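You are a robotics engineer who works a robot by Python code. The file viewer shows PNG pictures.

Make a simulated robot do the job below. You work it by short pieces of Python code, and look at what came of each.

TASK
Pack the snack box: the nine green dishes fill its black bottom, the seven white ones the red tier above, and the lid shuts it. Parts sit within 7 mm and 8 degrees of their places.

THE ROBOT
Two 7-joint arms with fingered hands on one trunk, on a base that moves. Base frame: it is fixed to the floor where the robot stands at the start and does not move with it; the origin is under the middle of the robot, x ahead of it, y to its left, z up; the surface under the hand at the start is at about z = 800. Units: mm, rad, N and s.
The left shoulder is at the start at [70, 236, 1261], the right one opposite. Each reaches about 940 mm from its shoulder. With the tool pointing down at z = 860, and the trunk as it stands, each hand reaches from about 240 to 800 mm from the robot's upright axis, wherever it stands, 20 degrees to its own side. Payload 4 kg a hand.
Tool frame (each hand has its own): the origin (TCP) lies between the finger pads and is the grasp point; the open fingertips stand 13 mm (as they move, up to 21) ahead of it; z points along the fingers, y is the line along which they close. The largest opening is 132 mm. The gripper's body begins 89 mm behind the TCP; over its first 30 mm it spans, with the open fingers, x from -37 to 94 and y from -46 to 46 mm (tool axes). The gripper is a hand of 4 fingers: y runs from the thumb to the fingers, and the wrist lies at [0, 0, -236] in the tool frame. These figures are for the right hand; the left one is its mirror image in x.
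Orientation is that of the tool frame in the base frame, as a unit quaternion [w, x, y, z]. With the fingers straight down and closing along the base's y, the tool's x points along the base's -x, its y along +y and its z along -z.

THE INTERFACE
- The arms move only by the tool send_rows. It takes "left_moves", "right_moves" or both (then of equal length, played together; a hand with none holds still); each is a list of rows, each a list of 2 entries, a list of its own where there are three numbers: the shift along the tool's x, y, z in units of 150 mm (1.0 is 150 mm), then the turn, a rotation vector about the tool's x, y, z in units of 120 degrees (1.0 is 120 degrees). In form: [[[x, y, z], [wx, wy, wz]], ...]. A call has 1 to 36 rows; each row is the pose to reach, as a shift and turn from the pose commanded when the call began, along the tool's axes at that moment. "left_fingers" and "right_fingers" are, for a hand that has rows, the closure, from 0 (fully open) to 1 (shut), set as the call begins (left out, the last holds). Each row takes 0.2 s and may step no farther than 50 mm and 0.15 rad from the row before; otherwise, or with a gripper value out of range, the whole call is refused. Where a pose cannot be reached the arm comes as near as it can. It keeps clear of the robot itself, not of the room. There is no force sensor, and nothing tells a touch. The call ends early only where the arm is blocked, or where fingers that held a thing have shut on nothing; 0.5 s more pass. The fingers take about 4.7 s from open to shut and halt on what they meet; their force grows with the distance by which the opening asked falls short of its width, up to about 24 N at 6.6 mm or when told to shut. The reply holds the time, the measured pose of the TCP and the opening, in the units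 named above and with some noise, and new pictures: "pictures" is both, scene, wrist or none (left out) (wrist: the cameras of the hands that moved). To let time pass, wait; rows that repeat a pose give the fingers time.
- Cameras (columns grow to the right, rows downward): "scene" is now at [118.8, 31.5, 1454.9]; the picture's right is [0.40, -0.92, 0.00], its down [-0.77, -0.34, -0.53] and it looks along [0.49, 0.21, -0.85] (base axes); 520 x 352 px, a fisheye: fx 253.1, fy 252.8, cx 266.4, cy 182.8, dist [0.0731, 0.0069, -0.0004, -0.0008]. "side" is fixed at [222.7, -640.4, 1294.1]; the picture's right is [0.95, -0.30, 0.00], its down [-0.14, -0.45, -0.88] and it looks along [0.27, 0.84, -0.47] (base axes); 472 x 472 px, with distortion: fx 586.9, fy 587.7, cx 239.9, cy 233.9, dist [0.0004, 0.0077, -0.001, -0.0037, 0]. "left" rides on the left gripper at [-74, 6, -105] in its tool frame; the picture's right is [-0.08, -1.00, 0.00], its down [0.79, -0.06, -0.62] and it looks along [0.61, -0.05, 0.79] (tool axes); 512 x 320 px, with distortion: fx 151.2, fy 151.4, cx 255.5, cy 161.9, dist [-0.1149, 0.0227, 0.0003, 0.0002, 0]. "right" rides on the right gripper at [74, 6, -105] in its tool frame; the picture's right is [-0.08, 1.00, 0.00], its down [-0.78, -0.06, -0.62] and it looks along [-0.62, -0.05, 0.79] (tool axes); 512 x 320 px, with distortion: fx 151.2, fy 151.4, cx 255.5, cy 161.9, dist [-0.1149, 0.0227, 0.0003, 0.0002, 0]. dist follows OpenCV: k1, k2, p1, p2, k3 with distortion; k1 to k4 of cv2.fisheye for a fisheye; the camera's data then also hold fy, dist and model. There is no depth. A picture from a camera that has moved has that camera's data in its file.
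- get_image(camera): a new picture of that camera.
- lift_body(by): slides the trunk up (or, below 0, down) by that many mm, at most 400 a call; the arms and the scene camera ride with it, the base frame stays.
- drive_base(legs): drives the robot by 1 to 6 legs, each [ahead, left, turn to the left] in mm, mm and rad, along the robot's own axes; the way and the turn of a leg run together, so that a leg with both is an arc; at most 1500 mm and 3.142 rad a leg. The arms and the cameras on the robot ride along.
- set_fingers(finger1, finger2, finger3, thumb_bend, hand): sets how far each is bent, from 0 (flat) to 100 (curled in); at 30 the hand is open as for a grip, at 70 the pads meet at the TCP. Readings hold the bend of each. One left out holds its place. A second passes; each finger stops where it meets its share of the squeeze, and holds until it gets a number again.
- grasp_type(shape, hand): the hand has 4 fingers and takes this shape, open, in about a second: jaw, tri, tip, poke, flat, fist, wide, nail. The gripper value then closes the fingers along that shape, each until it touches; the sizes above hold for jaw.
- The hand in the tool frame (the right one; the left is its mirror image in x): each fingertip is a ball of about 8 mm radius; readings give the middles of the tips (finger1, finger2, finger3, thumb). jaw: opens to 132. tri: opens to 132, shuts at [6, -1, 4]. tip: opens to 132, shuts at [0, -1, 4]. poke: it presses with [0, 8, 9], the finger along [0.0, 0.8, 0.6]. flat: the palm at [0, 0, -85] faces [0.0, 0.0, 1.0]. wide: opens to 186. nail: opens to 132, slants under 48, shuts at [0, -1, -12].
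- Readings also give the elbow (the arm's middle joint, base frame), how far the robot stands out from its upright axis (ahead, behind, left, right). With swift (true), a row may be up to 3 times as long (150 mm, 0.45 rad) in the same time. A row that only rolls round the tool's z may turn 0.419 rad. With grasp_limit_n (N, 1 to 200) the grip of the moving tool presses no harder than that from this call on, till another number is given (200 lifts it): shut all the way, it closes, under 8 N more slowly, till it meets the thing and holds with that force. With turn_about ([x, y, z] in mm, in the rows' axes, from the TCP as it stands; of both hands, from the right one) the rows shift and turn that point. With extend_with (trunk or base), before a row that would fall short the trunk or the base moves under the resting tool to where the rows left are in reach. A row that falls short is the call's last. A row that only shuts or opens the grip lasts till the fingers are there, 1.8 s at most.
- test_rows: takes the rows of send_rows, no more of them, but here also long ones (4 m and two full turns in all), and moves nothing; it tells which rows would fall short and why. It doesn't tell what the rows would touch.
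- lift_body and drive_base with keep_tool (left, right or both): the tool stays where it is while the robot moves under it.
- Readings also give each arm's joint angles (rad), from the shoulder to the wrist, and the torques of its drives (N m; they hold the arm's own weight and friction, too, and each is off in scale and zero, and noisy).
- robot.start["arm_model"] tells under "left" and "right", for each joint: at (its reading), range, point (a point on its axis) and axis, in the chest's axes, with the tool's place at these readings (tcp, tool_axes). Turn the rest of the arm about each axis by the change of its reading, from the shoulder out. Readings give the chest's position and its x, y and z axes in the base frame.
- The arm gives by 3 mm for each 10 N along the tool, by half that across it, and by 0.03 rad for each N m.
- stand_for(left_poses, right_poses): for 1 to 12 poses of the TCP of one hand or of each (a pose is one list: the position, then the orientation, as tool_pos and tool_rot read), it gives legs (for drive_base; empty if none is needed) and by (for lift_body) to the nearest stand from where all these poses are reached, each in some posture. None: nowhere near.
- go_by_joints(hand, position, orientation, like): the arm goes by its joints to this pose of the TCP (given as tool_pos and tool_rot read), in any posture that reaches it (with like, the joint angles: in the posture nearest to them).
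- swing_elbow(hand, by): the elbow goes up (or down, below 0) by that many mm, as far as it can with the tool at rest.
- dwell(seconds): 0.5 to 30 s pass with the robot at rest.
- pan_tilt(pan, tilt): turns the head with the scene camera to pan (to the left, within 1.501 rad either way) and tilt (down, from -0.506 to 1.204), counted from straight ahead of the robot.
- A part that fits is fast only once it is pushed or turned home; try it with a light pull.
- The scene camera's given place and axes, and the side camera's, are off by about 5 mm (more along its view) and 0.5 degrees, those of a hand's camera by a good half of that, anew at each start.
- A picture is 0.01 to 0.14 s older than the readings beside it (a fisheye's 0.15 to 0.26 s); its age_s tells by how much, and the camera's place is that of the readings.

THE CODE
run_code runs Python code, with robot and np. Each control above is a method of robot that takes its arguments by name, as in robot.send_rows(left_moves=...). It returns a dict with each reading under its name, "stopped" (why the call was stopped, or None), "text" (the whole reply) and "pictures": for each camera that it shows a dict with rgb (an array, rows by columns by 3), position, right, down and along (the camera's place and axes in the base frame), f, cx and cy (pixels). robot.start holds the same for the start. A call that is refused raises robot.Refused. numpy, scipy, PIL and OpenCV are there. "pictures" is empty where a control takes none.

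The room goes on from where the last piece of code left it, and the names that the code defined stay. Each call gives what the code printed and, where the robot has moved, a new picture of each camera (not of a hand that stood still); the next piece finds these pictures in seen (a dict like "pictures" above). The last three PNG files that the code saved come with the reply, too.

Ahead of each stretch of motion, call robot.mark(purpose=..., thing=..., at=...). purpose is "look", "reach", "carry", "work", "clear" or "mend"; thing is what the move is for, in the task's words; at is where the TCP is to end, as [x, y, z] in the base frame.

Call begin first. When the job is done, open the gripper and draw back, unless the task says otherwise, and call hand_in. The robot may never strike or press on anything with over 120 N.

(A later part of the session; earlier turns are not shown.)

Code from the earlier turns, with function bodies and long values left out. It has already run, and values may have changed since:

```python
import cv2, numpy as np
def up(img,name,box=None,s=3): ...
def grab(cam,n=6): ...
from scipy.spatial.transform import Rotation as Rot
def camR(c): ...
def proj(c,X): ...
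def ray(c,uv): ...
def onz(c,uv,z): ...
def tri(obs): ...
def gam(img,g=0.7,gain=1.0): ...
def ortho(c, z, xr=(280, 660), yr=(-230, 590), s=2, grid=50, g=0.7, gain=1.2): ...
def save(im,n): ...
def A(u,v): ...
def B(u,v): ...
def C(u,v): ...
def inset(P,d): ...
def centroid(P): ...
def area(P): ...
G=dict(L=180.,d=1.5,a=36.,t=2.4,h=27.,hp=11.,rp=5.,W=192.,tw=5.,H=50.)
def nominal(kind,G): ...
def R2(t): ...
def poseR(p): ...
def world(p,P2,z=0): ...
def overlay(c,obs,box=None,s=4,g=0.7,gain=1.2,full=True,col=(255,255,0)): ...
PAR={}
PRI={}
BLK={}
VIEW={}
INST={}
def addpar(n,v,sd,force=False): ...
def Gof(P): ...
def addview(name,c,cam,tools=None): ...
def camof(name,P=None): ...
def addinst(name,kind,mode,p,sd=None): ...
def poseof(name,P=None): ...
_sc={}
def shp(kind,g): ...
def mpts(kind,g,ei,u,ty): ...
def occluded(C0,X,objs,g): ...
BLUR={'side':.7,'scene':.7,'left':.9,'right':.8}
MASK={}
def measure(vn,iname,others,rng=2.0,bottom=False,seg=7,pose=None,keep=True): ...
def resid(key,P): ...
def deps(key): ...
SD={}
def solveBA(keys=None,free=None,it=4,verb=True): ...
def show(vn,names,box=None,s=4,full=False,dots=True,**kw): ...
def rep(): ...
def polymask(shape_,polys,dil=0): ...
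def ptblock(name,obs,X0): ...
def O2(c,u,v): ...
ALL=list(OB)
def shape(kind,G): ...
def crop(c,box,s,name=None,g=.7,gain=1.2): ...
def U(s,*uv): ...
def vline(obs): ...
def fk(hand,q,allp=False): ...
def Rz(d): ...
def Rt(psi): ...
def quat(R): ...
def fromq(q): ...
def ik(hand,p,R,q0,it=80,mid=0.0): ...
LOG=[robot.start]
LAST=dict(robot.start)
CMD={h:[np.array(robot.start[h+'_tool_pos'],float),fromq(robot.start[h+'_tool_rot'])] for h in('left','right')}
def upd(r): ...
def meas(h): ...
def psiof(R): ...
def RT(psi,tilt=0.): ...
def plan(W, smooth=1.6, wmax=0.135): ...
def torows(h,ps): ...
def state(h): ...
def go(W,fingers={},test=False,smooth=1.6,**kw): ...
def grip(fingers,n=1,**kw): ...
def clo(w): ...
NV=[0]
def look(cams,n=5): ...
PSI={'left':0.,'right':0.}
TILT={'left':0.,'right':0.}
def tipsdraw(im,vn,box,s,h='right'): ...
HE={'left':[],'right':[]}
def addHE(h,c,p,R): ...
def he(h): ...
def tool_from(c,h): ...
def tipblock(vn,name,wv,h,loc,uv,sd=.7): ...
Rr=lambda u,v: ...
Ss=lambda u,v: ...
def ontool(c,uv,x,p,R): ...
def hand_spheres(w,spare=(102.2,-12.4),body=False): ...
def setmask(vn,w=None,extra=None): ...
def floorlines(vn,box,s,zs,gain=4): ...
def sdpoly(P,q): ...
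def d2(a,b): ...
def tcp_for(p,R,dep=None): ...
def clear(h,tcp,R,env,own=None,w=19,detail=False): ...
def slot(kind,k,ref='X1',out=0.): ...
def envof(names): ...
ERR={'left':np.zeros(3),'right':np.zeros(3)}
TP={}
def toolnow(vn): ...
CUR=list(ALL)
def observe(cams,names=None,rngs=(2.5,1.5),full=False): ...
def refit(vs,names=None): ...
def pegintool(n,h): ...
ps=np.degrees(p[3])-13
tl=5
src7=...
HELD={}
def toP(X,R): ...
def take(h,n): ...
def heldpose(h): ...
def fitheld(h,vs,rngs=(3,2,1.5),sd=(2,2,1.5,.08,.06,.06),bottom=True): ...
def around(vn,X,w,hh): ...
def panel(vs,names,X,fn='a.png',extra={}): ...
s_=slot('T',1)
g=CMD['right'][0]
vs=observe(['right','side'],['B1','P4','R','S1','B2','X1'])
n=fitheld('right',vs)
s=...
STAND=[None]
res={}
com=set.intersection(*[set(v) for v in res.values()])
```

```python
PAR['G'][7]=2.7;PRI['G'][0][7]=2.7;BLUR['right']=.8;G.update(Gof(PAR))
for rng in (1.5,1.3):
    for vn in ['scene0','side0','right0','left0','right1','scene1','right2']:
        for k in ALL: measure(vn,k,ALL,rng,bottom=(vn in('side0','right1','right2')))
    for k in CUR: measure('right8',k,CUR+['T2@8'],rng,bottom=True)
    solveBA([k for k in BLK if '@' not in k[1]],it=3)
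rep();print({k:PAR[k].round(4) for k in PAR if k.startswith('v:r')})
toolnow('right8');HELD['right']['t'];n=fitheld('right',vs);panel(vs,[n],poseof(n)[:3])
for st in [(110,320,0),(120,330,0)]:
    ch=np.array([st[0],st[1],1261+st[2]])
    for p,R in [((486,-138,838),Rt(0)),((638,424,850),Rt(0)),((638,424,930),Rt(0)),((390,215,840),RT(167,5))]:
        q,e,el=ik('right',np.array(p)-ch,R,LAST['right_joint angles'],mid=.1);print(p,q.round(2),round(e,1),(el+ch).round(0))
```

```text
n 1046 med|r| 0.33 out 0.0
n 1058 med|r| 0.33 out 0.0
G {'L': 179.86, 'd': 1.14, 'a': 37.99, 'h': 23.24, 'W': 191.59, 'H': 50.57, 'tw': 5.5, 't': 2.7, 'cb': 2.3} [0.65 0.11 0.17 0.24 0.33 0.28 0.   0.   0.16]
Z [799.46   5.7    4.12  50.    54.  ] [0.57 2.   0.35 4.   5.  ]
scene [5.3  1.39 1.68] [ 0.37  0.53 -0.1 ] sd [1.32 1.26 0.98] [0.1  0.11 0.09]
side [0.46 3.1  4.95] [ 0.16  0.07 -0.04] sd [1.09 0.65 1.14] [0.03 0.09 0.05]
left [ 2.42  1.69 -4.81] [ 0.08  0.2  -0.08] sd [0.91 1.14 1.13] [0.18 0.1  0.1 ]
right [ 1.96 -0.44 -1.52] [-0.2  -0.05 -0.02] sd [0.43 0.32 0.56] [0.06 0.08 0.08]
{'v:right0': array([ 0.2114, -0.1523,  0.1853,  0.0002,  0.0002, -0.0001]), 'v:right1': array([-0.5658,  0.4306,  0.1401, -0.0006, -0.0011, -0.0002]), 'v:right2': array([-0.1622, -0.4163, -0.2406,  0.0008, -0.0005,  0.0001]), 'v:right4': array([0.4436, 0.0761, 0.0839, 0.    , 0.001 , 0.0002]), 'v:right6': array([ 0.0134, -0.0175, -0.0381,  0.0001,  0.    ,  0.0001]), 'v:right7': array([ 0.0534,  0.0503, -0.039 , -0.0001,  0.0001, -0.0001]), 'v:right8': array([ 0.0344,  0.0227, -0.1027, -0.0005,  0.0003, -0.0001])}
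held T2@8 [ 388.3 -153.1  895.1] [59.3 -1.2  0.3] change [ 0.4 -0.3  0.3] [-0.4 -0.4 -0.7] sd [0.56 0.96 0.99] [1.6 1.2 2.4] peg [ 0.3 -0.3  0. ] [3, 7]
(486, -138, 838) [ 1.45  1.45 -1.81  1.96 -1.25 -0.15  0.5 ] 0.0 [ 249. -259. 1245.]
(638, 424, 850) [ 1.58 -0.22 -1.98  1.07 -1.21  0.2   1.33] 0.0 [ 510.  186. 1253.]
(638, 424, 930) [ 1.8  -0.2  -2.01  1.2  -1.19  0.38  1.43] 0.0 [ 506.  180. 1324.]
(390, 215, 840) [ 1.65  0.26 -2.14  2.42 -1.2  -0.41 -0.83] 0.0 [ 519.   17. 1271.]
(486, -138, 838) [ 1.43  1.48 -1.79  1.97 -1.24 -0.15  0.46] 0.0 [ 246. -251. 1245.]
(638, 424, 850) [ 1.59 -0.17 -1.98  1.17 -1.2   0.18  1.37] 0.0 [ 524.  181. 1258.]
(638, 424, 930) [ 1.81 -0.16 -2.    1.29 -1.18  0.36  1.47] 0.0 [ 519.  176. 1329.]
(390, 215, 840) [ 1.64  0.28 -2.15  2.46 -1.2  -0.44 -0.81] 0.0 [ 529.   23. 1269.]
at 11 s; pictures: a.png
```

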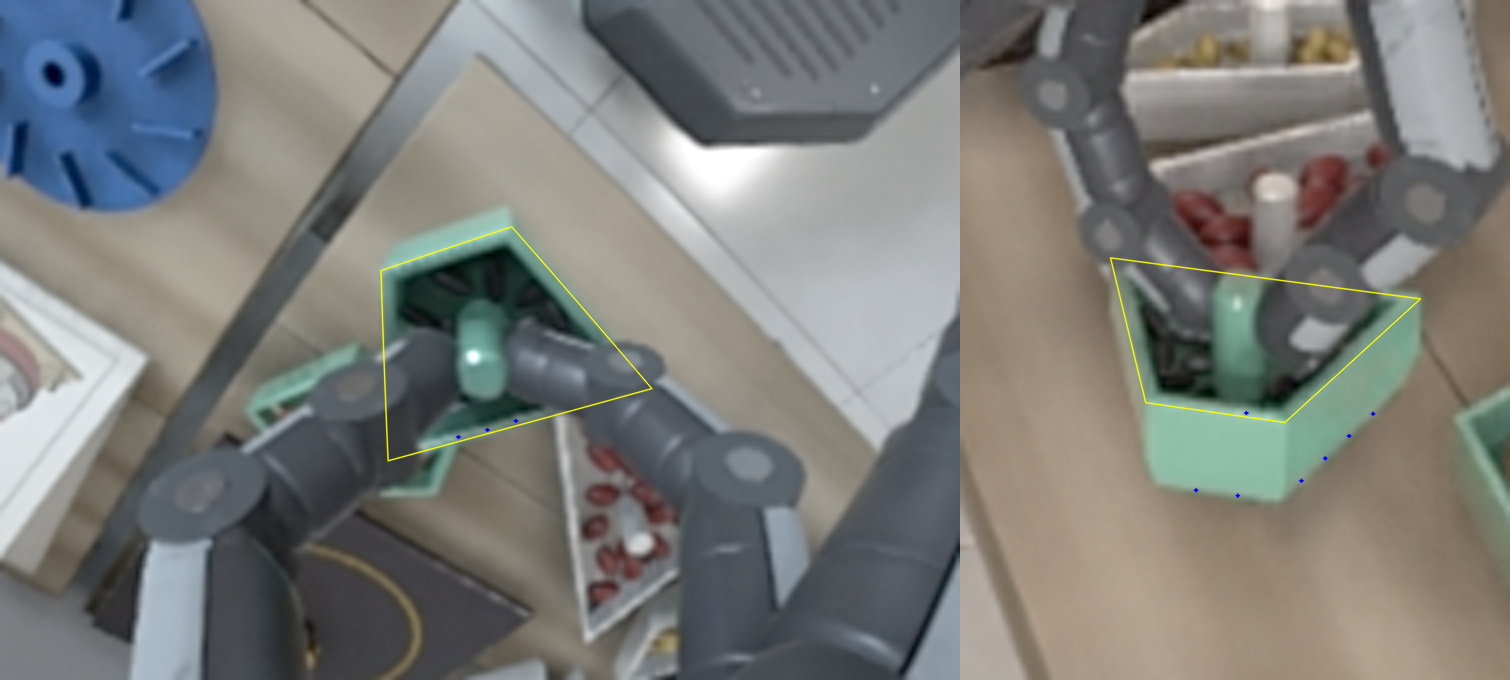

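```python
s2=s.replace("    ds=np.arange(-rng","    print(len(oc),oc.sum(),[(c_[0],c_[2]) for c_ in cand])\n    ds=np.arange(-rng").replace("        b=int(np.argmin(c2))","        b=int(np.argmin(c2));print(cand[j][0],np.round(cand[j][7],1),b,(cost[::3]/npx).round(0),(c2[::3]>1e17)*1,x[b].sum(1).round(0))").replace("def measure(","def measure_dbg(")
exec(s2[s2.find("def measure_dbg("):s2.find("def resid(")])
measure_dbg('right8','T2@8',CUR,1.5)
im=gam(VIEW['right8']['c']['rgb']);im[MASK['right8'],0]=200;save(cv2.resize(im,None,fx=2,fy=2),'a.png')
```

```text
11 0 [(0, 0), (1, 0), (1, 0), (1, 0), (2, 0), (2, 0), (2, 0), (2, 0), (3, 0), (3, 0), (3, 0)]
0 [-1.5  1.5] 0 [103.  86.  66.  48.  39.  44.  66. 102. 150. 205. 265.] [1 1 1 1 1 1 1 1 1 1 1] [ -6. 109. 201.]
1 [-1.1  1.1] 15 [431. 395. 329. 253. 193. 175. 210. 291. 397. 506. 602.] [1 0 0 0 0 0 0 0 0 0 0] [ 76. 232. 136.]
1 [-1.1  1.1] 16 [196. 205. 185. 139.  88.  54.  55.  99. 183. 295. 418.] [1 1 1 0 0 0 0 0 0 0 0] [ 40. 199. 145.]
1 [-1.1  1.1] 13 [112. 110.  89.  60.  39.  42.  75. 135. 213. 298. 382.] [1 1 1 1 1 0 0 0 0 0 0] [ 24. 165. 157.]
2 [-1.5  1.5  3.4] 0 [ 63.  48.  32.  21.  20.  32.  59.  96. 141. 189. 237.] [1 1 1 1 1 1 1 1 1 1 1] [  3. 120. 193. 232.]
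2 [-1.5  1.5  3.5] 0 [133. 109.  74.  41.  20.  20.  45.  93. 159. 237. 320.] [1 1 1 1 1 1 1 1 1 1 1] [  3. 121. 210. 235.]
2 [-1.5  1.5  3.5] 0 [136. 104.  63.  26.   8.  17.  57. 124. 212. 310. 412.] [1 1 1 1 1 1 1 1 1 1 1] [-22. 126. 213. 238.]
2 [-1.6  1.6  3.6] 0 [133. 103.  63.  27.   8.  15.  51. 114. 197. 294. 396.] [1 1 1 1 1 1 1 1 1 1 1] [-17. 132. 223. 239.]
3 [-1.5  1.5] 24 [182. 176. 155. 127. 103.  93. 107. 151. 230. 349. 507.] [1 1 1 1 1 1 1 1 0 0 0] [ 42. 296. 284.]
3 [-1.5  1.5] 26 [149. 145. 132. 114.  99.  95. 107. 139. 194. 279. 403.] [1 1 1 1 1 1 1 1 1 0 0] [ 43. 291. 278.]
3 [-1.5  1.5] 27 [117. 122. 129. 136. 143. 147. 148. 148. 158. 193. 266.] [1 1 1 1 1 1 1 1 1 0 0] [ 48. 288. 272.]
0 [-1.5  1.5] 0 [131. 106.  80.  57.  45.  47.  67. 102. 150. 205. 265.] [1 1 1 1 1 1 1 1 1 1 1] [ -9. 113. 200.]
1 [-1.1  1.1] 14 [440. 398. 330. 253. 195. 178. 213. 294. 399. 507. 602.] [1 0 0 0 0 0 0 0 0 0 0] [ 74. 228. 138.]
1 [-1.1  1.1] 16 [235. 229. 197. 144.  89.  54.  55. 100. 183. 295. 418.] [1 1 1 0 0 0 0 0 0 0 0] [ 40. 199. 145.]
1 [-1.1  1.1] 13 [155. 138. 106.  69.  43.  44.  76. 136. 214. 299. 383.] [1 1 1 1 0 0 0 0 0 0 0] [ 23. 168. 157.]
2 [-1.5  1.5  3.4] 0 [ 79.  60.  40.  26.  22.  34.  59.  97. 141. 189. 237.] [1 1 1 1 1 1 1 1 1 1 1] [  1. 124. 192. 232.]
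2 [-1.5  1.5  3.5] 0 [150. 119.  80.  44.  21.  21.  45.  93. 160. 239. 322.] [1 1 1 1 1 1 1 1 1 1 1] [  1. 124. 209. 236.]
2 [-1.5  1.5  3.5] 0 [150. 111.  66.  28.   9.  18.  57. 125. 213. 312. 414.] [1 1 1 1 1 1 1 1 1 1 1] [-24. 130. 211. 238.]
2 [-1.6  1.6  3.6] 0 [144. 109.  66.  28.   8.  15.  52. 115. 199. 297. 400.] [1 1 1 1 1 1 1 1 1 1 1] [-19. 135. 222. 239.]
3 [-1.5  1.5] 25 [200. 185. 158. 128. 105. 100. 120. 172. 260. 387. 552.] [1 1 1 1 1 1 1 1 1 0 0] [ 46. 296. 283.]
3 [-1.5  1.5] 26 [174. 158. 138. 116. 100.  97. 114. 152. 216. 308. 440.] [1 1 1 1 1 1 1 1 1 0 0] [ 43. 288. 279.]
3 [-1.5  1.5] 27 [148. 142. 139. 140. 144. 148. 152. 157. 175. 217. 299.] [1 1 1 1 1 1 1 1 1 0 0] [ 49. 284. 274.]
at 11 s; pictures: a.png
```

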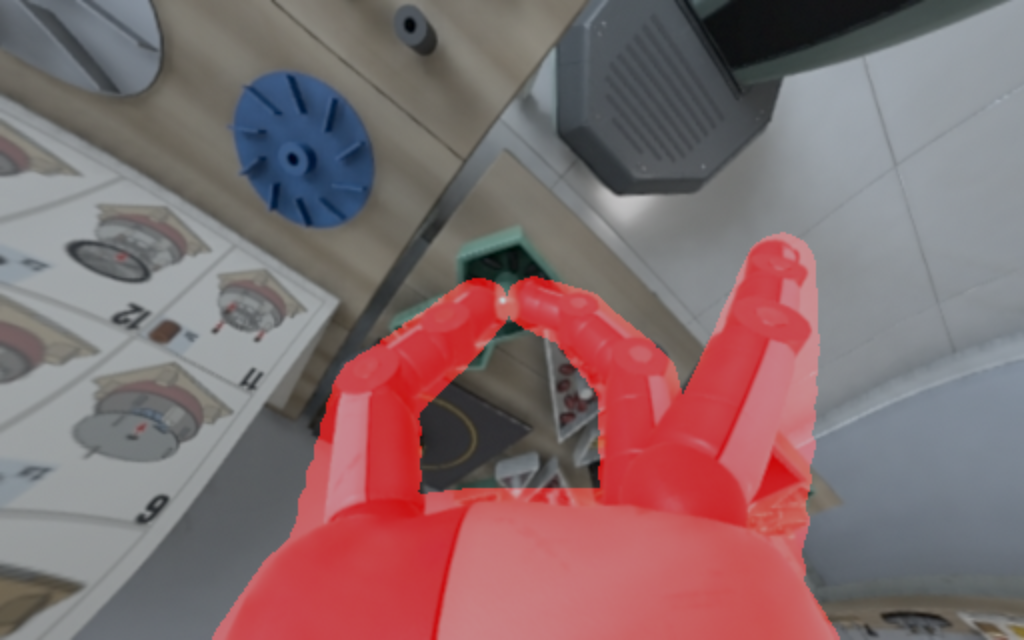

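```python
s=s.replace("L=x.sum(2);wide","L=x.sum(2)[:,[2,1,0]];wide").replace(".85 if fr else .6",".7 if fr else .5")
exec(s);open('fit2.py','w').write(s)
for rng in (1.5,1.3):
    for vn in ['scene0','side0','right0','left0','right1','scene1','right2']:
        for k in ALL: measure(vn,k,ALL,rng,bottom=(vn in('side0','right1','right2')))
    for k in CUR: measure('right8',k,CUR+['T2@8'],rng,bottom=True)
    solveBA([k for k in BLK if '@' not in k[1]],it=3)
rep()
toolnow('right8');n=fitheld('right',vs);panel(vs,[n],poseof(n)[:3])
b0=np.array(LAST['robot x, y, heading']);m0={h:meas(h) for h in CMD}
r=upd(robot.drive_base(legs=[[105,318,0]]));print(r['text'])
```

```text
n 1149 med|r| 0.34 out 0.0
n 1151 med|r| 0.34 out 0.0
G {'L': 179.73, 'd': 1.17, 'a': 37.94, 'h': 23.13, 'W': 191.29, 'H': 50.16, 'tw': 5.5, 't': 2.7, 'cb': 2.24} [0.64 0.11 0.17 0.23 0.27 0.27 0.   0.   0.16]
Z [799.6    5.7    4.59  50.    54.  ] [0.57 2.   0.3  4.   5.  ]
scene [5.32 0.66 2.15] [ 0.26  0.5  -0.17] sd [1.16 1.   0.96] [0.08 0.1  0.09]
side [1.66 3.67 6.43] [ 0.18 -0.05 -0.1 ] sd [1.06 0.59 1.06] [0.03 0.09 0.05]
left [ 2.39  1.94 -3.27] [ 0.03  0.35 -0.11] sd [0.88 1.09 1.03] [0.16 0.09 0.1 ]
right [ 2.27 -0.32 -1.48] [-0.14 -0.05 -0.12] sd [0.42 0.32 0.56] [0.05 0.08 0.08]
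held T2@8 [ 388.4 -152.8  894.9] [59.4 -1.4  0.1] change [ 0.   0.3 -0.2] [ 0.  -0.2 -0.2] sd [0.11 0.2  0.27] [0.5 0.5 0.7] peg [ 0.1 -0.1  0.2] [10, 13]
clock: 13.7
left_tool_pos: [423.6, 752.3, 1047.7]
left_tool_rot: [-0.001, 0.002, 1.0, -0.001]
left_grip_width: 132.2
left_shape: jaw
left_bend: [30.0, 30.0, 30.0, 30.0]
left_fingertips: [[-23.2, 73.8, 4.7], [0.1, 73.8, 4.5], [23.1, 74.4, 4.9], [0.5, -75.6, 3.6]]
left_joint angles: [0.229, 2.204, -0.271, 2.388, -1.1, 0.412, -2.384]
left_joint torques: [4.28, 12.59, 5.92, -2.54, -0.12, 0.12, -0.02]
left_elbow: [164.1, 842.9, 1463.5]
right_tool_pos: [493.8, 170.4, 908.9]
right_tool_rot: [-0.038, -0.381, 0.924, -0.015]
right_grip_width: 102.7
right_shape: fingers
right_bend: [3.0, 70.0, 5.0, 66.0]
right_fingertips: [[22.9, 99.9, -9.7], [-0.5, 9.9, 3.1], [-22.3, 98.5, -9.2], [0.3, -14.2, 2.4]]
right_joint angles: [1.916, 0.524, -2.126, 2.208, -1.15, 0.086, 0.817]
right_joint torques: [16.82, -1.81, 5.77, -0.26, -0.14, 0.16, 0.11]
right_elbow: [476.4, -66.7, 1349.5]
trunk travel left (down, up): [-740.0, 200.0]
robot x, y, heading: [103.1, 322.7, -0.001]
stands out: [445.0, 288.0, 607.0, 462.0]
chest position: [111.1, 324.7, 1260.7]
chest axes: [[1.0, -0.0041, -0.0025], [0.0041, 1.0, -0.0011], [0.0025, 0.0011, 1.0]]
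head pan, tilt: [0.415, 1.004]
at 14 s; pictures: scene, right, left, side, a.png
```

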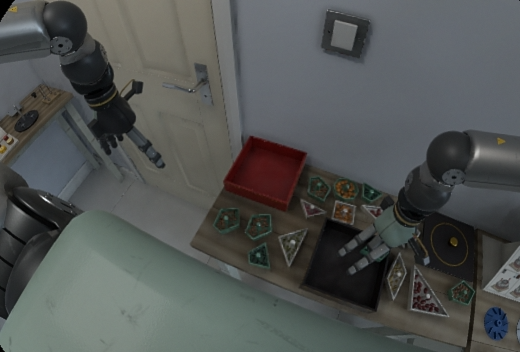

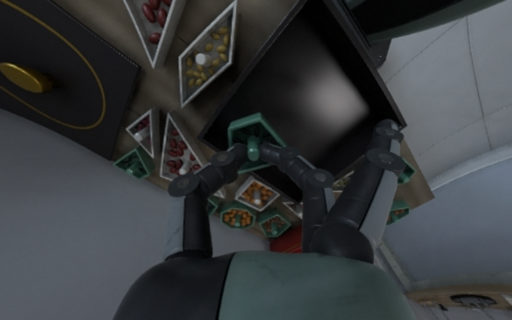

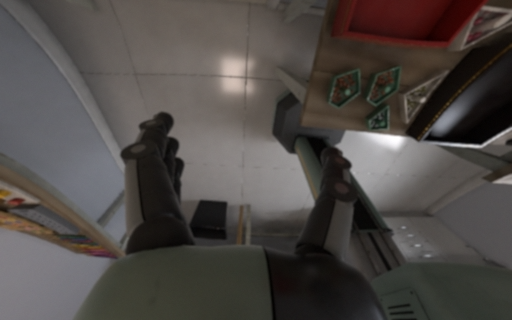

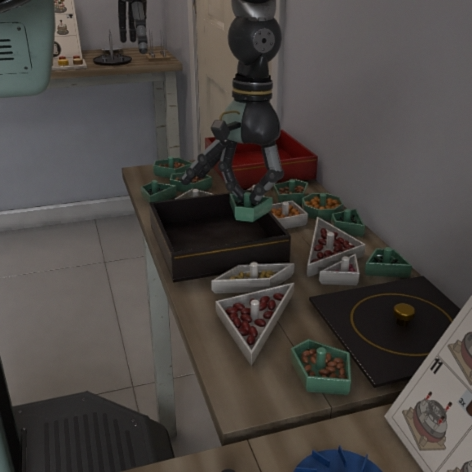

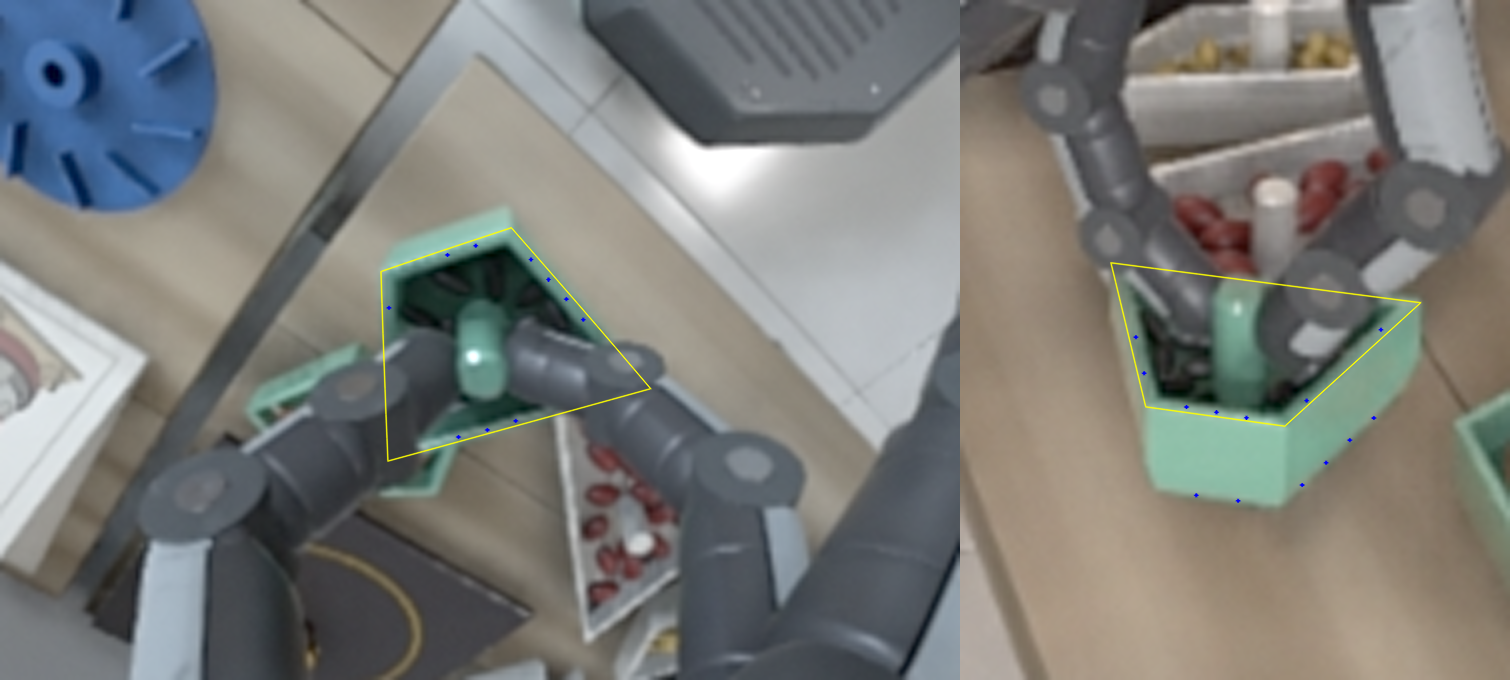

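```python
a,b=LOG[-2],LOG[-1];dth=np.degrees(b['chest axes'][0][1]-a['chest axes'][0][1]);print(dth,a['chest position'],b['chest position'])
for h in CMD:
    CMD[h][0]=Rz(dth)@(CMD[h][0]-a['chest position'])+[*b['chest position'][:2],a['chest position'][2]];CMD[h][1]=Rz(dth)@CMD[h][1];PSI[h]+=dth;state(h)
addpar('st1',np.zeros(6),[3,3,.5,.001,.001,.005]);STAND[0]='st1'
def occl_list():
    L=list(CUR)
    for h in HELD:
        addinst('held'+h,HELD[h]['n'][0],'free',heldpose(h));L.append('held'+h)
    return L
def observe(cams,names=None,rngs=(2.5,1.5),extra=[]):
    vs=look(cams)
    for vn in vs:
        setmask(vn);h=VIEW[vn]['cam']
        if h in HE: addHE(h,VIEW[vn]['c'],*meas(h));toolnow(vn)
    oc=occl_list()
    for rng in rngs:
        for vn in vs:
            for k in (names if names is not None else CUR): measure(vn,k,oc,rng)
        refit(vs,names,extra)
    for vn in vs:
        h=VIEW[vn]['cam']
        if h in HE:
            p,R=toolnow(vn);print(vn,'tool',p.round(1),'err',ERR[h].round(1),np.degrees(Rot.from_matrix(R@CMD[h][1].T).as_rotvec()).round(2),'view',PAR['v:'+vn][:3].round(2),np.degrees(PAR['v:'+vn][3:]).round(2))
    return vs
def refit(vs,names=None,extra=[]):
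    names=[n for n in (names if names is not None else CUR) if any((v,n) in BLK for v in vs)]
    keys=[k for k in BLK if k[1] in names]
    if keys: solveBA(keys,['v:'+v for v in vs]+['o:'+n for n in names]+extra,it=2,verb=False)
def fullBA(it=2): solveBA([k for k in BLK if '@' not in k[1]],it=it);rep();print('st',PAR['st1'][:3].round(2),np.degrees(PAR['st1'][3:]).round(2))
vs=observe(['right','left','scene','side'],rngs=(3,2.5,1.5),extra=['st1']);fullBA()
print([(v,PAR['v:'+v].round(3)) for v in vs]);print(poseof('X1'),np.array([a for a,b in HE['right']]).round(1))
save(show(vs[0],CUR,(60,0,460,260),4,gain=2),'a.png');save(show(vs[1],CUR,(290,0,512,160),5,gain=2),'b.png')
```

```text
-0.23491269600363754 [3.6, 1.2, 1259.8] [111.1, 324.7, 1260.7]
left t 13.7 pos [ 423.6  752.3 1047.7] err [-0.9 -1.3  0.1] rot err [-0.   -0.    0.01] grip 132.2 q [ 0.23  2.2  -0.27  2.39 -1.1   0.41 -2.38] stopped None
right t 13.7 pos [493.8 170.4 908.9] err [-1.1  1.8  0.3] rot err [ 0.28 -0.18 -0.03] grip 102.7 q [ 1.92  0.52 -2.13  2.21 -1.15  0.09  0.82] stopped None
right9 tool [493.8 168.1 909.1] err [-1.1 -0.5  0.6] [ 0.2  -0.13  0.01] view [ 0.02  0.48 -0.35] [-0.1   0.01 -0.06]
left9 tool [ 422.2  750.5 1046.8] err [-2.3 -3.1 -0.8] [ 0.02 -0.15 -0.05] view [ 0.59 -0.17  0.75] [ 0.02 -0.17 -0.03]
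n 1760 med|r| 0.36 out 0.0
G {'L': 179.54, 'd': 1.11, 'a': 37.9, 'h': 23.16, 'W': 191.26, 'H': 50.38, 'tw': 5.5, 't': 2.7, 'cb': 2.23} [0.47 0.07 0.13 0.23 0.24 0.25 0.   0.   0.16]
Z [799.43   5.7    3.77  50.    54.  ] [0.56 2.   0.14 4.   5.  ]
scene [4.74 0.89 2.22] [ 0.29  0.51 -0.18] sd [0.9  0.82 0.92] [0.06 0.08 0.09]
side [1.71 2.79 5.51] [ 0.12 -0.05 -0.07] sd [0.99 0.49 0.99] [0.02 0.08 0.05]
left [ 3.2   1.87 -3.13] [-0.03  0.22 -0.19] sd [0.83 0.97 0.85] [0.1  0.08 0.09]
right [ 2.34 -0.45 -1.6 ] [-0.18 -0.07 -0.14] sd [0.41 0.3  0.55] [0.04 0.07 0.08]
st [-0.33 -1.63 -0.16] [-0.05 -0.02 -0.  ]
[('right9', array([ 0.001,  0.211, -0.357, -0.002,  0.   , -0.001])), ('left9', array([ 0.24 , -0.203,  0.396, -0.   , -0.001, -0.   ])), ('scene9', array([-0.189, -0.123,  0.122,  0.   , -0.001,  0.   ])), ('side9', array([ 0., -0.,  0.,  0.,  0., -0.]))]
[453.65322927 215.11675004 849.81303925  -0.00010118   0.           0.        ] [[  74.9    5.4 -105.5]
 [  76.     5.8 -105.4]
 [  73.     5.5 -105.7]
 [  75.4    5.  -105.1]
 [  73.5    4.8 -105.4]
 [  73.7    4.9 -105.3]
 [  74.3    6.2 -104.2]
 [  74.2    4.7 -105.1]]
at 14 s; pictures: a.png, b.png
```

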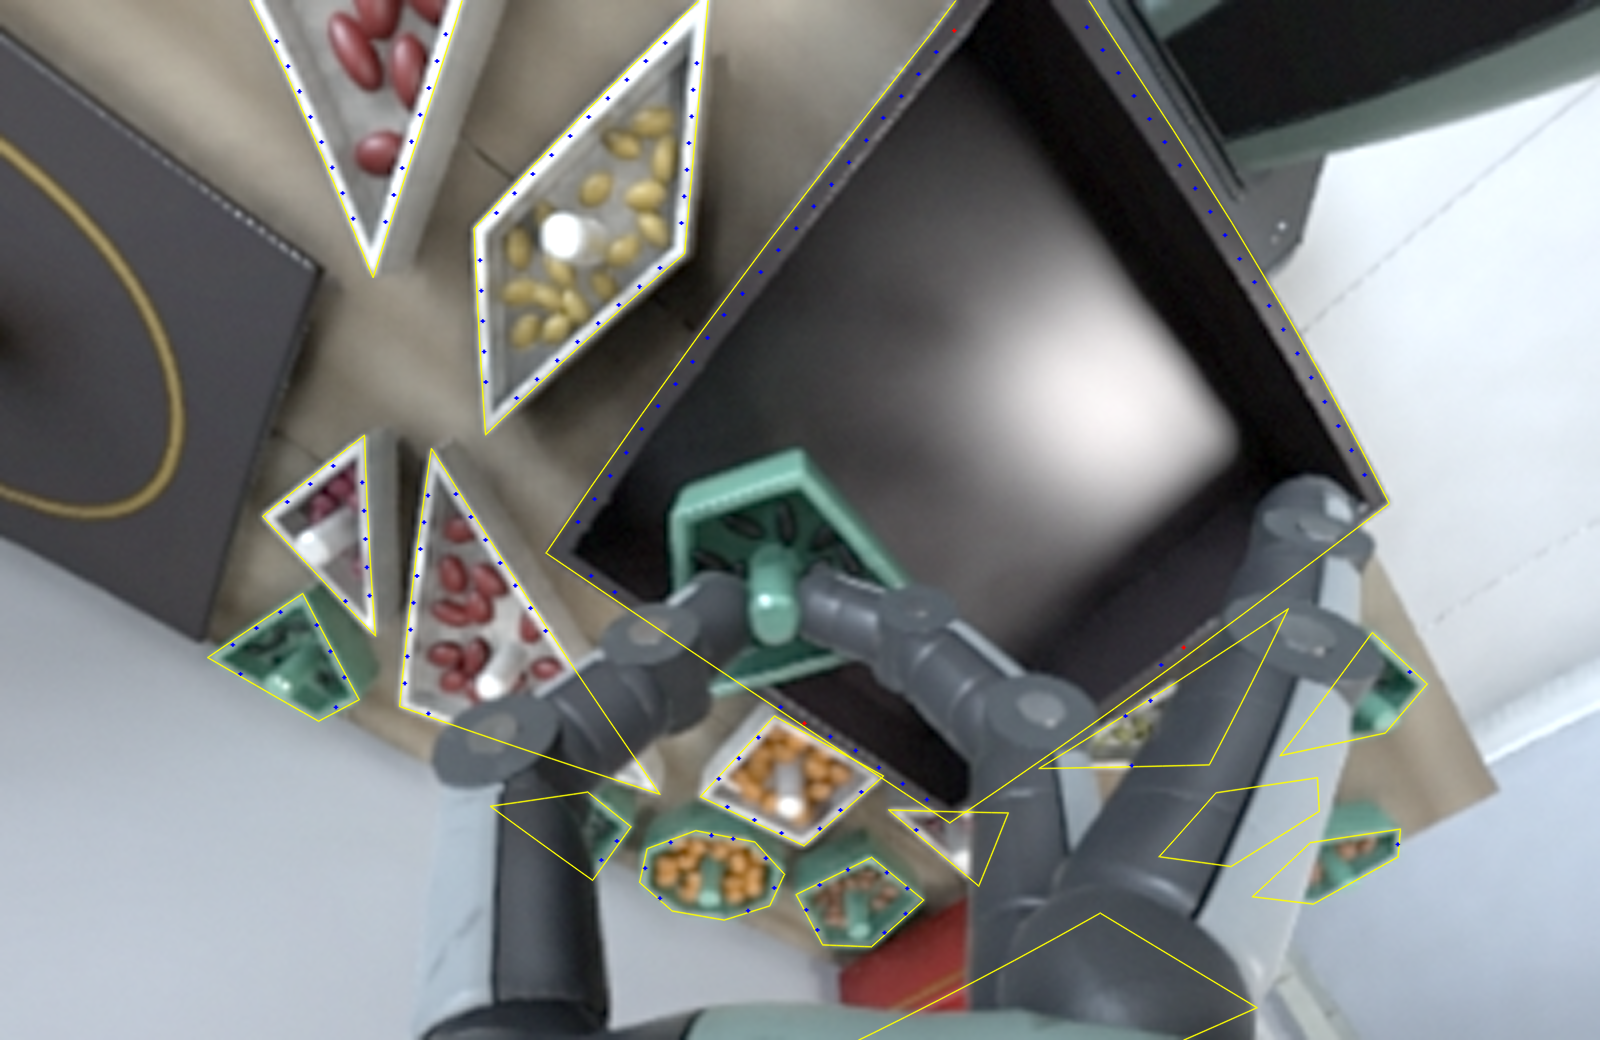

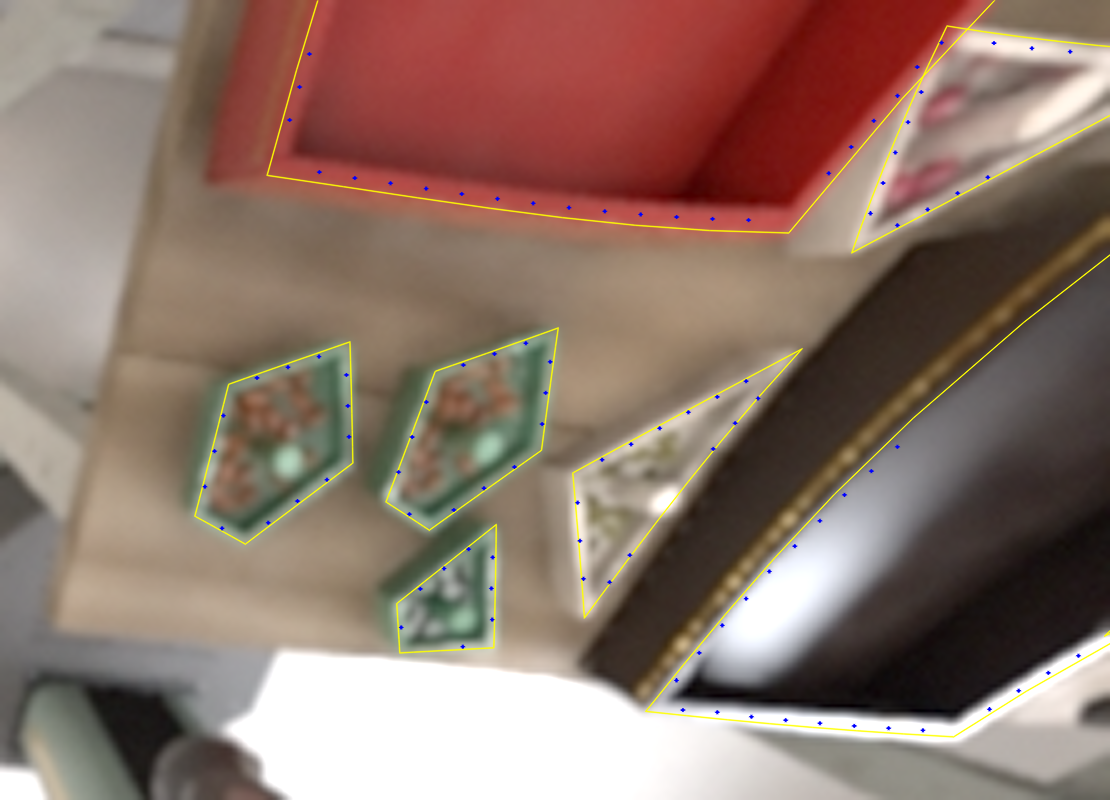

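```python
res={};oc=occl_list()
for t_ in (4.5,5,5.5,6,6.5,7):
    PAR['G'][4]+=t_-PAR['G'][6];PAR['G'][6]=t_;COST={}
    for vn,k in [('right9','X1'),('side0','X1'),('left9','X1'),('left9','X2')]: measure(vn,k,oc if vn!='side0' else ALL,1.5)
    res[t_]=COST
com=set.intersection(*[set(v) for v in res.values()]);print(len(com))
for k,v in res.items(): print(k,[np.exp(np.mean([np.log(v[c]) for c in com if c[0]==vn])).round(1) for vn in('right9','side0','left9')])
tw=min(res,key=lambda k:np.mean([np.log(res[k][c]) for c in com if c[0]!='left9']));print(tw)
PAR['G'][4]+=tw-PAR['G'][6];PAR['G'][6]=tw;PRI['G'][0][6]=tw;G.update(Gof(PAR))
for vn,k in [('right9','X1'),('side0','X1'),('left9','X1'),('left9','X2')]: measure(vn,k,oc if vn!='side0' else ALL,1.5)
n=fitheld('right',[vs[0],vs[3]])
src8=r'''
def wrap(a): return (a+180)%360-180
def aim(h,tgt,turn=None,level=0.):
    # commanded pos, psi, tilt that bring the held part to tgt (matched at mid height)
    o=heldpose(h);d=wrap(np.degrees(tgt[3]-o[3]))
    if turn is not None: d=turn+wrap(d-turn)
    p,R=TP[h];dt=-level*np.degrees(np.r_[o[4:],0]@R[:,1])
    Rn=Rz(d)@R@Rot.from_euler('y',dt,degrees=True).as_matrix();H=HELD[h];m=np.array([0,0,-G['h']*.75])
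    pn=tgt[:3]+m-Rn@(H['t']+H['R']@m)
    return pn,PSI[h]+d,TILT[h]+dt
def gaps(kind,p,names,ref):
    Sx=world(p,shp(kind,G)[0],-G['h']*.5)[:,:2];out={}
    b=poseof(ref);q=(Sx-b[:2])@R2(b[3]);hw=G['W']/2-G['tw']
    for nm,v in zip(['far','left','near','right'],[hw-q[:,0].max(),hw-q[:,1].max(),hw+q[:,0].min(),hw+q[:,1].min()]):
        if v<8: out[nm]=round(float(v),1)
    for n in names:
        Q=world(poseof(n),shp(INST[n]['kind'],G)[0])[:,:2];best=-99
        for A_,B_ in((Sx,Q),(Q,Sx)):
            e=np.roll(A_,-1,0)-A_;nn=np.stack([e[:,1],-e[:,0]],1)/np.linalg.norm(e,axis=1)[:,None]
            best=max(best,((B_[None]-A_[:,None])*nn[:,None]).sum(2).min(1).max())
        if best<8: out[n]=round(float(best),1)
    return out
'''
exec(src8)
s_=slot('T',1,out=.3);print(gaps('T',s_,[],'X1'));g,ps,tl=aim('right',s_,level=.7);print(g,ps,tl)
r=go({'right':[(g+[0,-12,56],ps,tl,30),(g+[0,-2.5,10],ps,tl,14)]})
vs=observe(['right','side']);n=fitheld('right',vs);print(gaps('T',poseof(n),[],'X1'),LAST['right_fingertips'],LAST['right_joint torques']);panel(vs,[n,'X1'],poseof(n)[:3])
```

```text
63
4.5 [np.float64(49.1), np.float64(32.3), np.float64(84.6)]
5 [np.float64(35.2), np.float64(34.5), np.float64(81.8)]
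5.5 [np.float64(27.5), np.float64(37.2), np.float64(77.6)]
6 [np.float64(30.1), np.float64(37.6), np.float64(76.2)]
6.5 [np.float64(40.6), np.float64(42.7), np.float64(75.0)]
7 [np.float64(50.7), np.float64(45.9), np.float64(79.0)]
5.5
held T2@9 [493.3 167.3 896.1] [59.2  0.3  0.8] change [-0.4 -0.4  0.9] [0.  1.8 0.6] sd [0.15 0.15 0.27] [0.7 0.8 1. ] peg [ 0.9 -0.4 -0.6] [11, 8]
{'left': 1.2}
[453.91715254 280.12440795 841.3043483 ] 75.65901794930028 4.75154730558855
right t 15.8 pos [454.1 278.  851.3] err [ 0.2  0.4 -0. ] rot err [ 0.25 -0.06 -0.13] grip 102.7 q [ 1.76  0.13 -2.1   2.11 -1.1  -0.04  0.59] stopped None
right10 tool [453.6 277.4 852. ] err [-0.3 -0.2  0.7] [ 0.45 -0.14 -0.24] view [-1.46  0.35 -0.59] [-0.05 -0.2  -0.01]
held T2@10 [453.5 276.8 838.8] [90.2 -0.6 -0.6] change [-0.2  0.3 -0.2] [ 0.5 -1.  -1.3] sd [0.16 0.14 0.25] [0.8 0.4 1.1] peg [ 0.5  0.2 -0.5] [11, 7]
{'left': 3.6} [[22.9, 99.9, -9.7], [-0.5, 9.9, 3.1], [-22.3, 98.5, -9.2], [0.3, -14.2, 2.4]] [16.8, -0.52, 5.88, 0.79, -0.1, 0.14, 0.2]
at 16 s; pictures: scene, right, side, a.png
```

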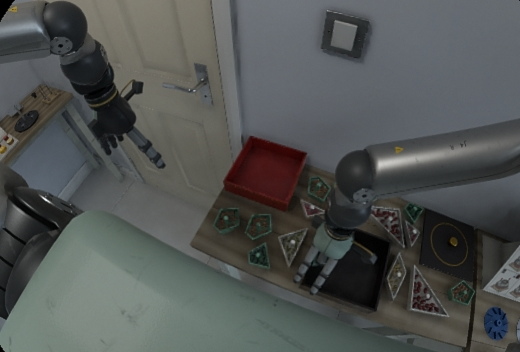

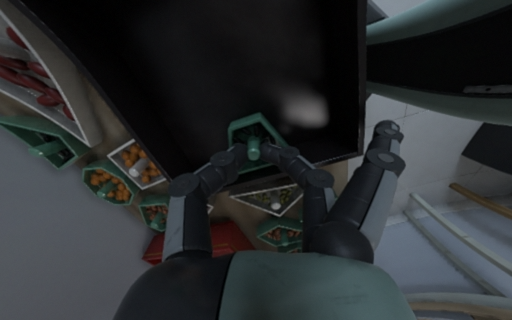

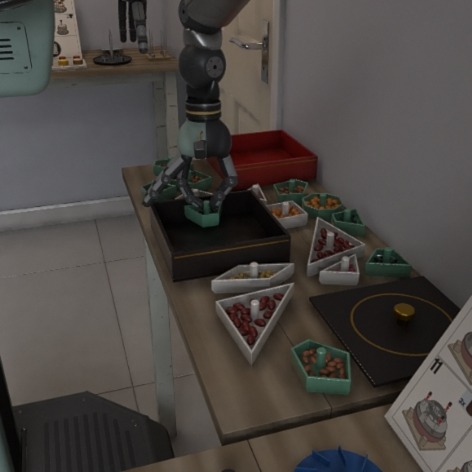

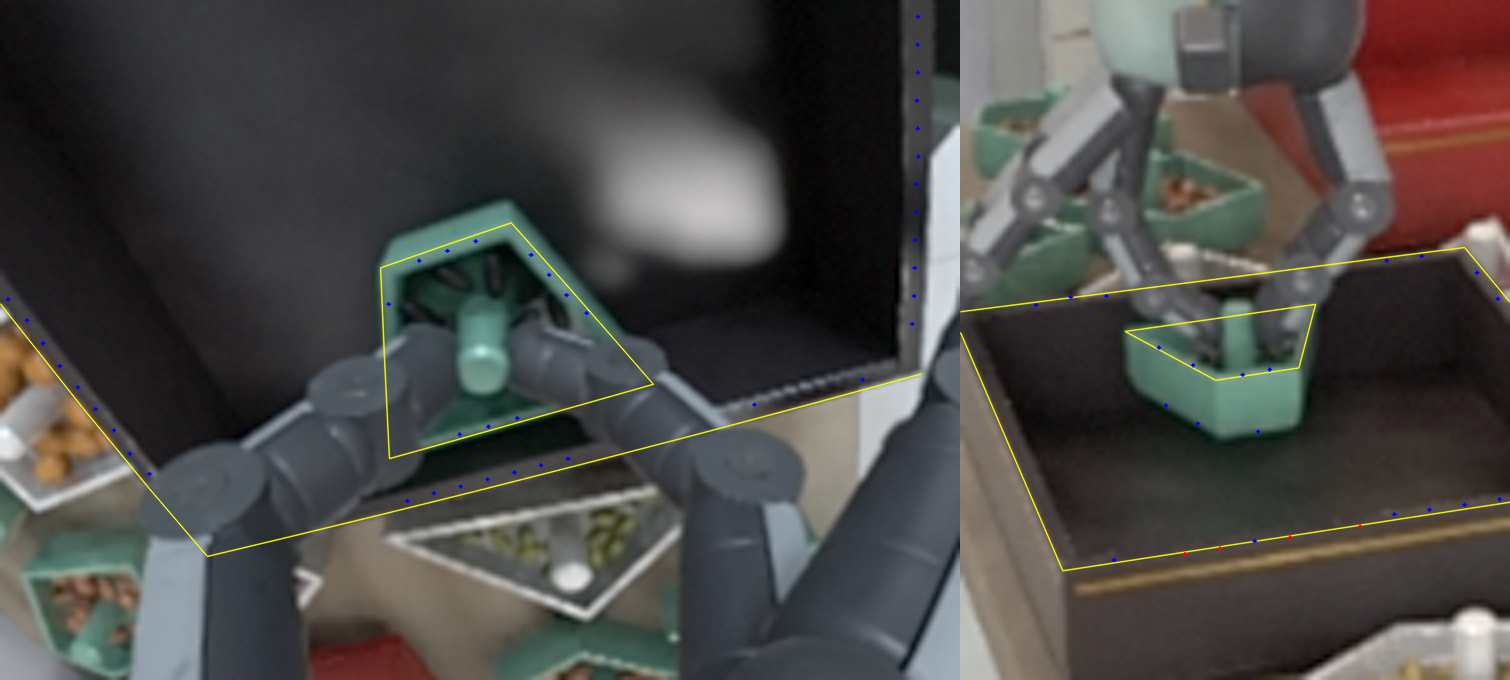

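```python
def addview(name,c,cam,tools=None):
    VIEW[name]=dict(c=c,cam=cam,R=camR(c),tools=tools,st=STAND[0] if cam!='side' else None)
    addpar('v:'+name,np.zeros(6),[1e-3]*3+[1e-6]*3 if cam=='side' else [.8]*3+[.0025]*3)
for k in PRI:
    if k.startswith('v:') and not k.startswith('v:side'): PRI[k]=(np.zeros(6),np.array([.8]*3+[.0025]*3))
for k in [k for k in BLK if k[0].startswith('side') and k[0] not in('side0','side1') and '@' not in k[1]]: del BLK[k]
def observe(cams,names=None,rngs=(2.5,1.5),extra=[],side=[]):
    vs=look(cams)
    for vn in vs:
        setmask(vn);h=VIEW[vn]['cam']
        if h in HE: addHE(h,VIEW[vn]['c'],*meas(h));toolnow(vn)
    oc=occl_list()
    for rng in rngs:
        for vn in vs:
            for k in (side if VIEW[vn]['cam']=='side' else names if names is not None else CUR): measure(vn,k,oc,rng)
        refit(vs,names,extra)
    for vn in vs:
        h=VIEW[vn]['cam']
        if h in HE:
            p,R=toolnow(vn);print(vn,'tool',p.round(1),'err',ERR[h].round(1),np.degrees(Rot.from_matrix(R@CMD[h][1].T).as_rotvec()).round(2),'view',PAR['v:'+vn][:3].round(2),np.degrees(PAR['v:'+vn][3:]).round(2))
    return vs
fullBA(3)
for k in PAR:
    if k.startswith('v:') and not k.startswith('v:side'): print(k,(PAR[k][:3]@VIEW[k[2:]]['R']).round(2),np.degrees(PAR[k][3:]@VIEW[k[2:]]['R']).round(2))
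toolnow(vs[0]);n=fitheld('right',vs);print(gaps('T',poseof(n),[],'X1'),poseof('X1'))
s_=slot('T',1,out=.3);g,ps,tl=aim('right',s_);print(g,ps,tl,ERR['right'])
r=go({'right':[(g-ERR['right']+[0,0,5],ps,tl,6),(g-ERR['right'],ps,tl,4)]},smooth=1)
vs=observe(['right','side']);n=fitheld('right',vs);print(gaps('T',poseof(n),[],'X1'),LAST['right_fingertips'],LAST['right_joint torques']);panel(vs,[n,'X1'],poseof(n)[:3])
```

```text
n 1675 med|r| 0.35 out 0.0
G {'L': 180.34, 'd': 1.24, 'a': 38.07, 'h': 23.2, 'W': 191.2, 'H': 50.58, 'tw': 5.5, 't': 2.7, 'cb': 2.2} [0.55 0.08 0.14 0.24 0.35 0.26 0.   0.   0.16]
Z [799.16   5.7    3.63  50.    54.  ] [0.61 2.   0.16 4.   5.  ]
scene [3.88 0.88 2.43] [ 0.28  0.52 -0.21] sd [1.1  1.   1.23] [0.1  0.11 0.12]
side [1.97 2.38 5.05] [ 0.1  -0.07 -0.09] sd [1.09 0.59 1.33] [0.03 0.1  0.06]
left [ 2.7   1.31 -2.27] [-0.06  0.24 -0.15] sd [1.24 1.12 1.15] [0.13 0.12 0.13]
right [ 2.45 -0.14 -1.49] [-0.14 -0.08 -0.14] sd [0.49 0.42 0.66] [0.07 0.09 0.1 ]
st [ 0.38 -1.65 -0.16] [-0.04 -0.02 -0.03]
v:scene0 [-0.02 -0.4  -0.27] [-0.02 -0.04 -0.01]
v:right0 [ 0.58  1.09 -0.52] [-0.04  0.13  0.03]
v:left0 [0.23 0.27 1.17] [-0.05 -0.07  0.08]
v:right1 [ 1.19 -0.14 -0.13] [ 0.05 -0.02  0.04]
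v:scene1 [-0.05 -0.23  0.33] [-0.04 -0.03 -0.02]
v:right2 [-0.55 -0.62  0.19] [-0.02  0.04 -0.07]
v:right4 [ 0.04  0.77 -0.31] [ 0.06  0.11 -0.04]
v:right6 [-0.11 -0.13  0.09] [-0.02  0.04 -0.01]
v:right7 [0.03 0.05 0.01] [-0.01  0.02  0.  ]
v:right8 [-0.21 -0.12  0.13] [ 0.04 -0.03  0.02]
v:right9 [-0.75  0.21  0.2 ] [ 0.07 -0.12  0.1 ]
v:left9 [-0.24 -0.55 -0.99] [ 0.02  0.08 -0.02]
v:scene9 [ 0.11  0.54 -0.11] [0.03 0.04 0.02]
v:right10 [ 0.91 -0.31  0.49] [ 0.02 -0.16 -0.06]
held T2@10 [453.6 277.3 838.6] [90.3 -0.5 -1. ] change [-0.   0.3 -0.1] [ 0.   0.1 -0.4] sd [0.15 0.14 0.24] [0.8 0.4 1.1] peg [ 0.3  0.3 -0.4] [11, 7]
{'left': 3.5} [453.76788873 215.59807497 849.73877693   0.00005692   0.           0.        ]
[453.61415599 280.46658274 841.29378971] 75.38413112905013 4.75154730558855 [-0.14311223  0.00578156  0.52111504]
right t 16.6 pos [453.5 282.  841.7] err [-0.3  1.5  0.9] rot err [ 0.25 -0.06  0.14] grip 102.7 q [ 1.74  0.12 -2.12  2.09 -1.09 -0.06  0.58] stopped None
right11 tool [453.8 280.5 841.8] err [0.1 0.1 1.1] [ 0.52 -0.14  0.03] view [ 0.74 -0.17 -0.17] [-0.06  0.04  0.01]
held T2@11 [453.7 280.2 829. ] [90.1  0.2 -0.4] change [-0.  -0.   0.4] [-0.1  0.7  0.6] sd [0.16 0.16 0.43] [0.9 1.3 1.4] peg [ 0.5  0.2 -0.9] [8, 6]
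{'left': 0.5} [[22.9, 99.9, -9.7], [-0.5, 9.9, 3.1], [-22.3, 98.5, -9.2], [0.3, -14.2, 2.4]] [16.26, -0.45, 6.6, 1.15, 0.02, 0.42, 0.21]
at 17 s; pictures: scene, right, side, a.png
```

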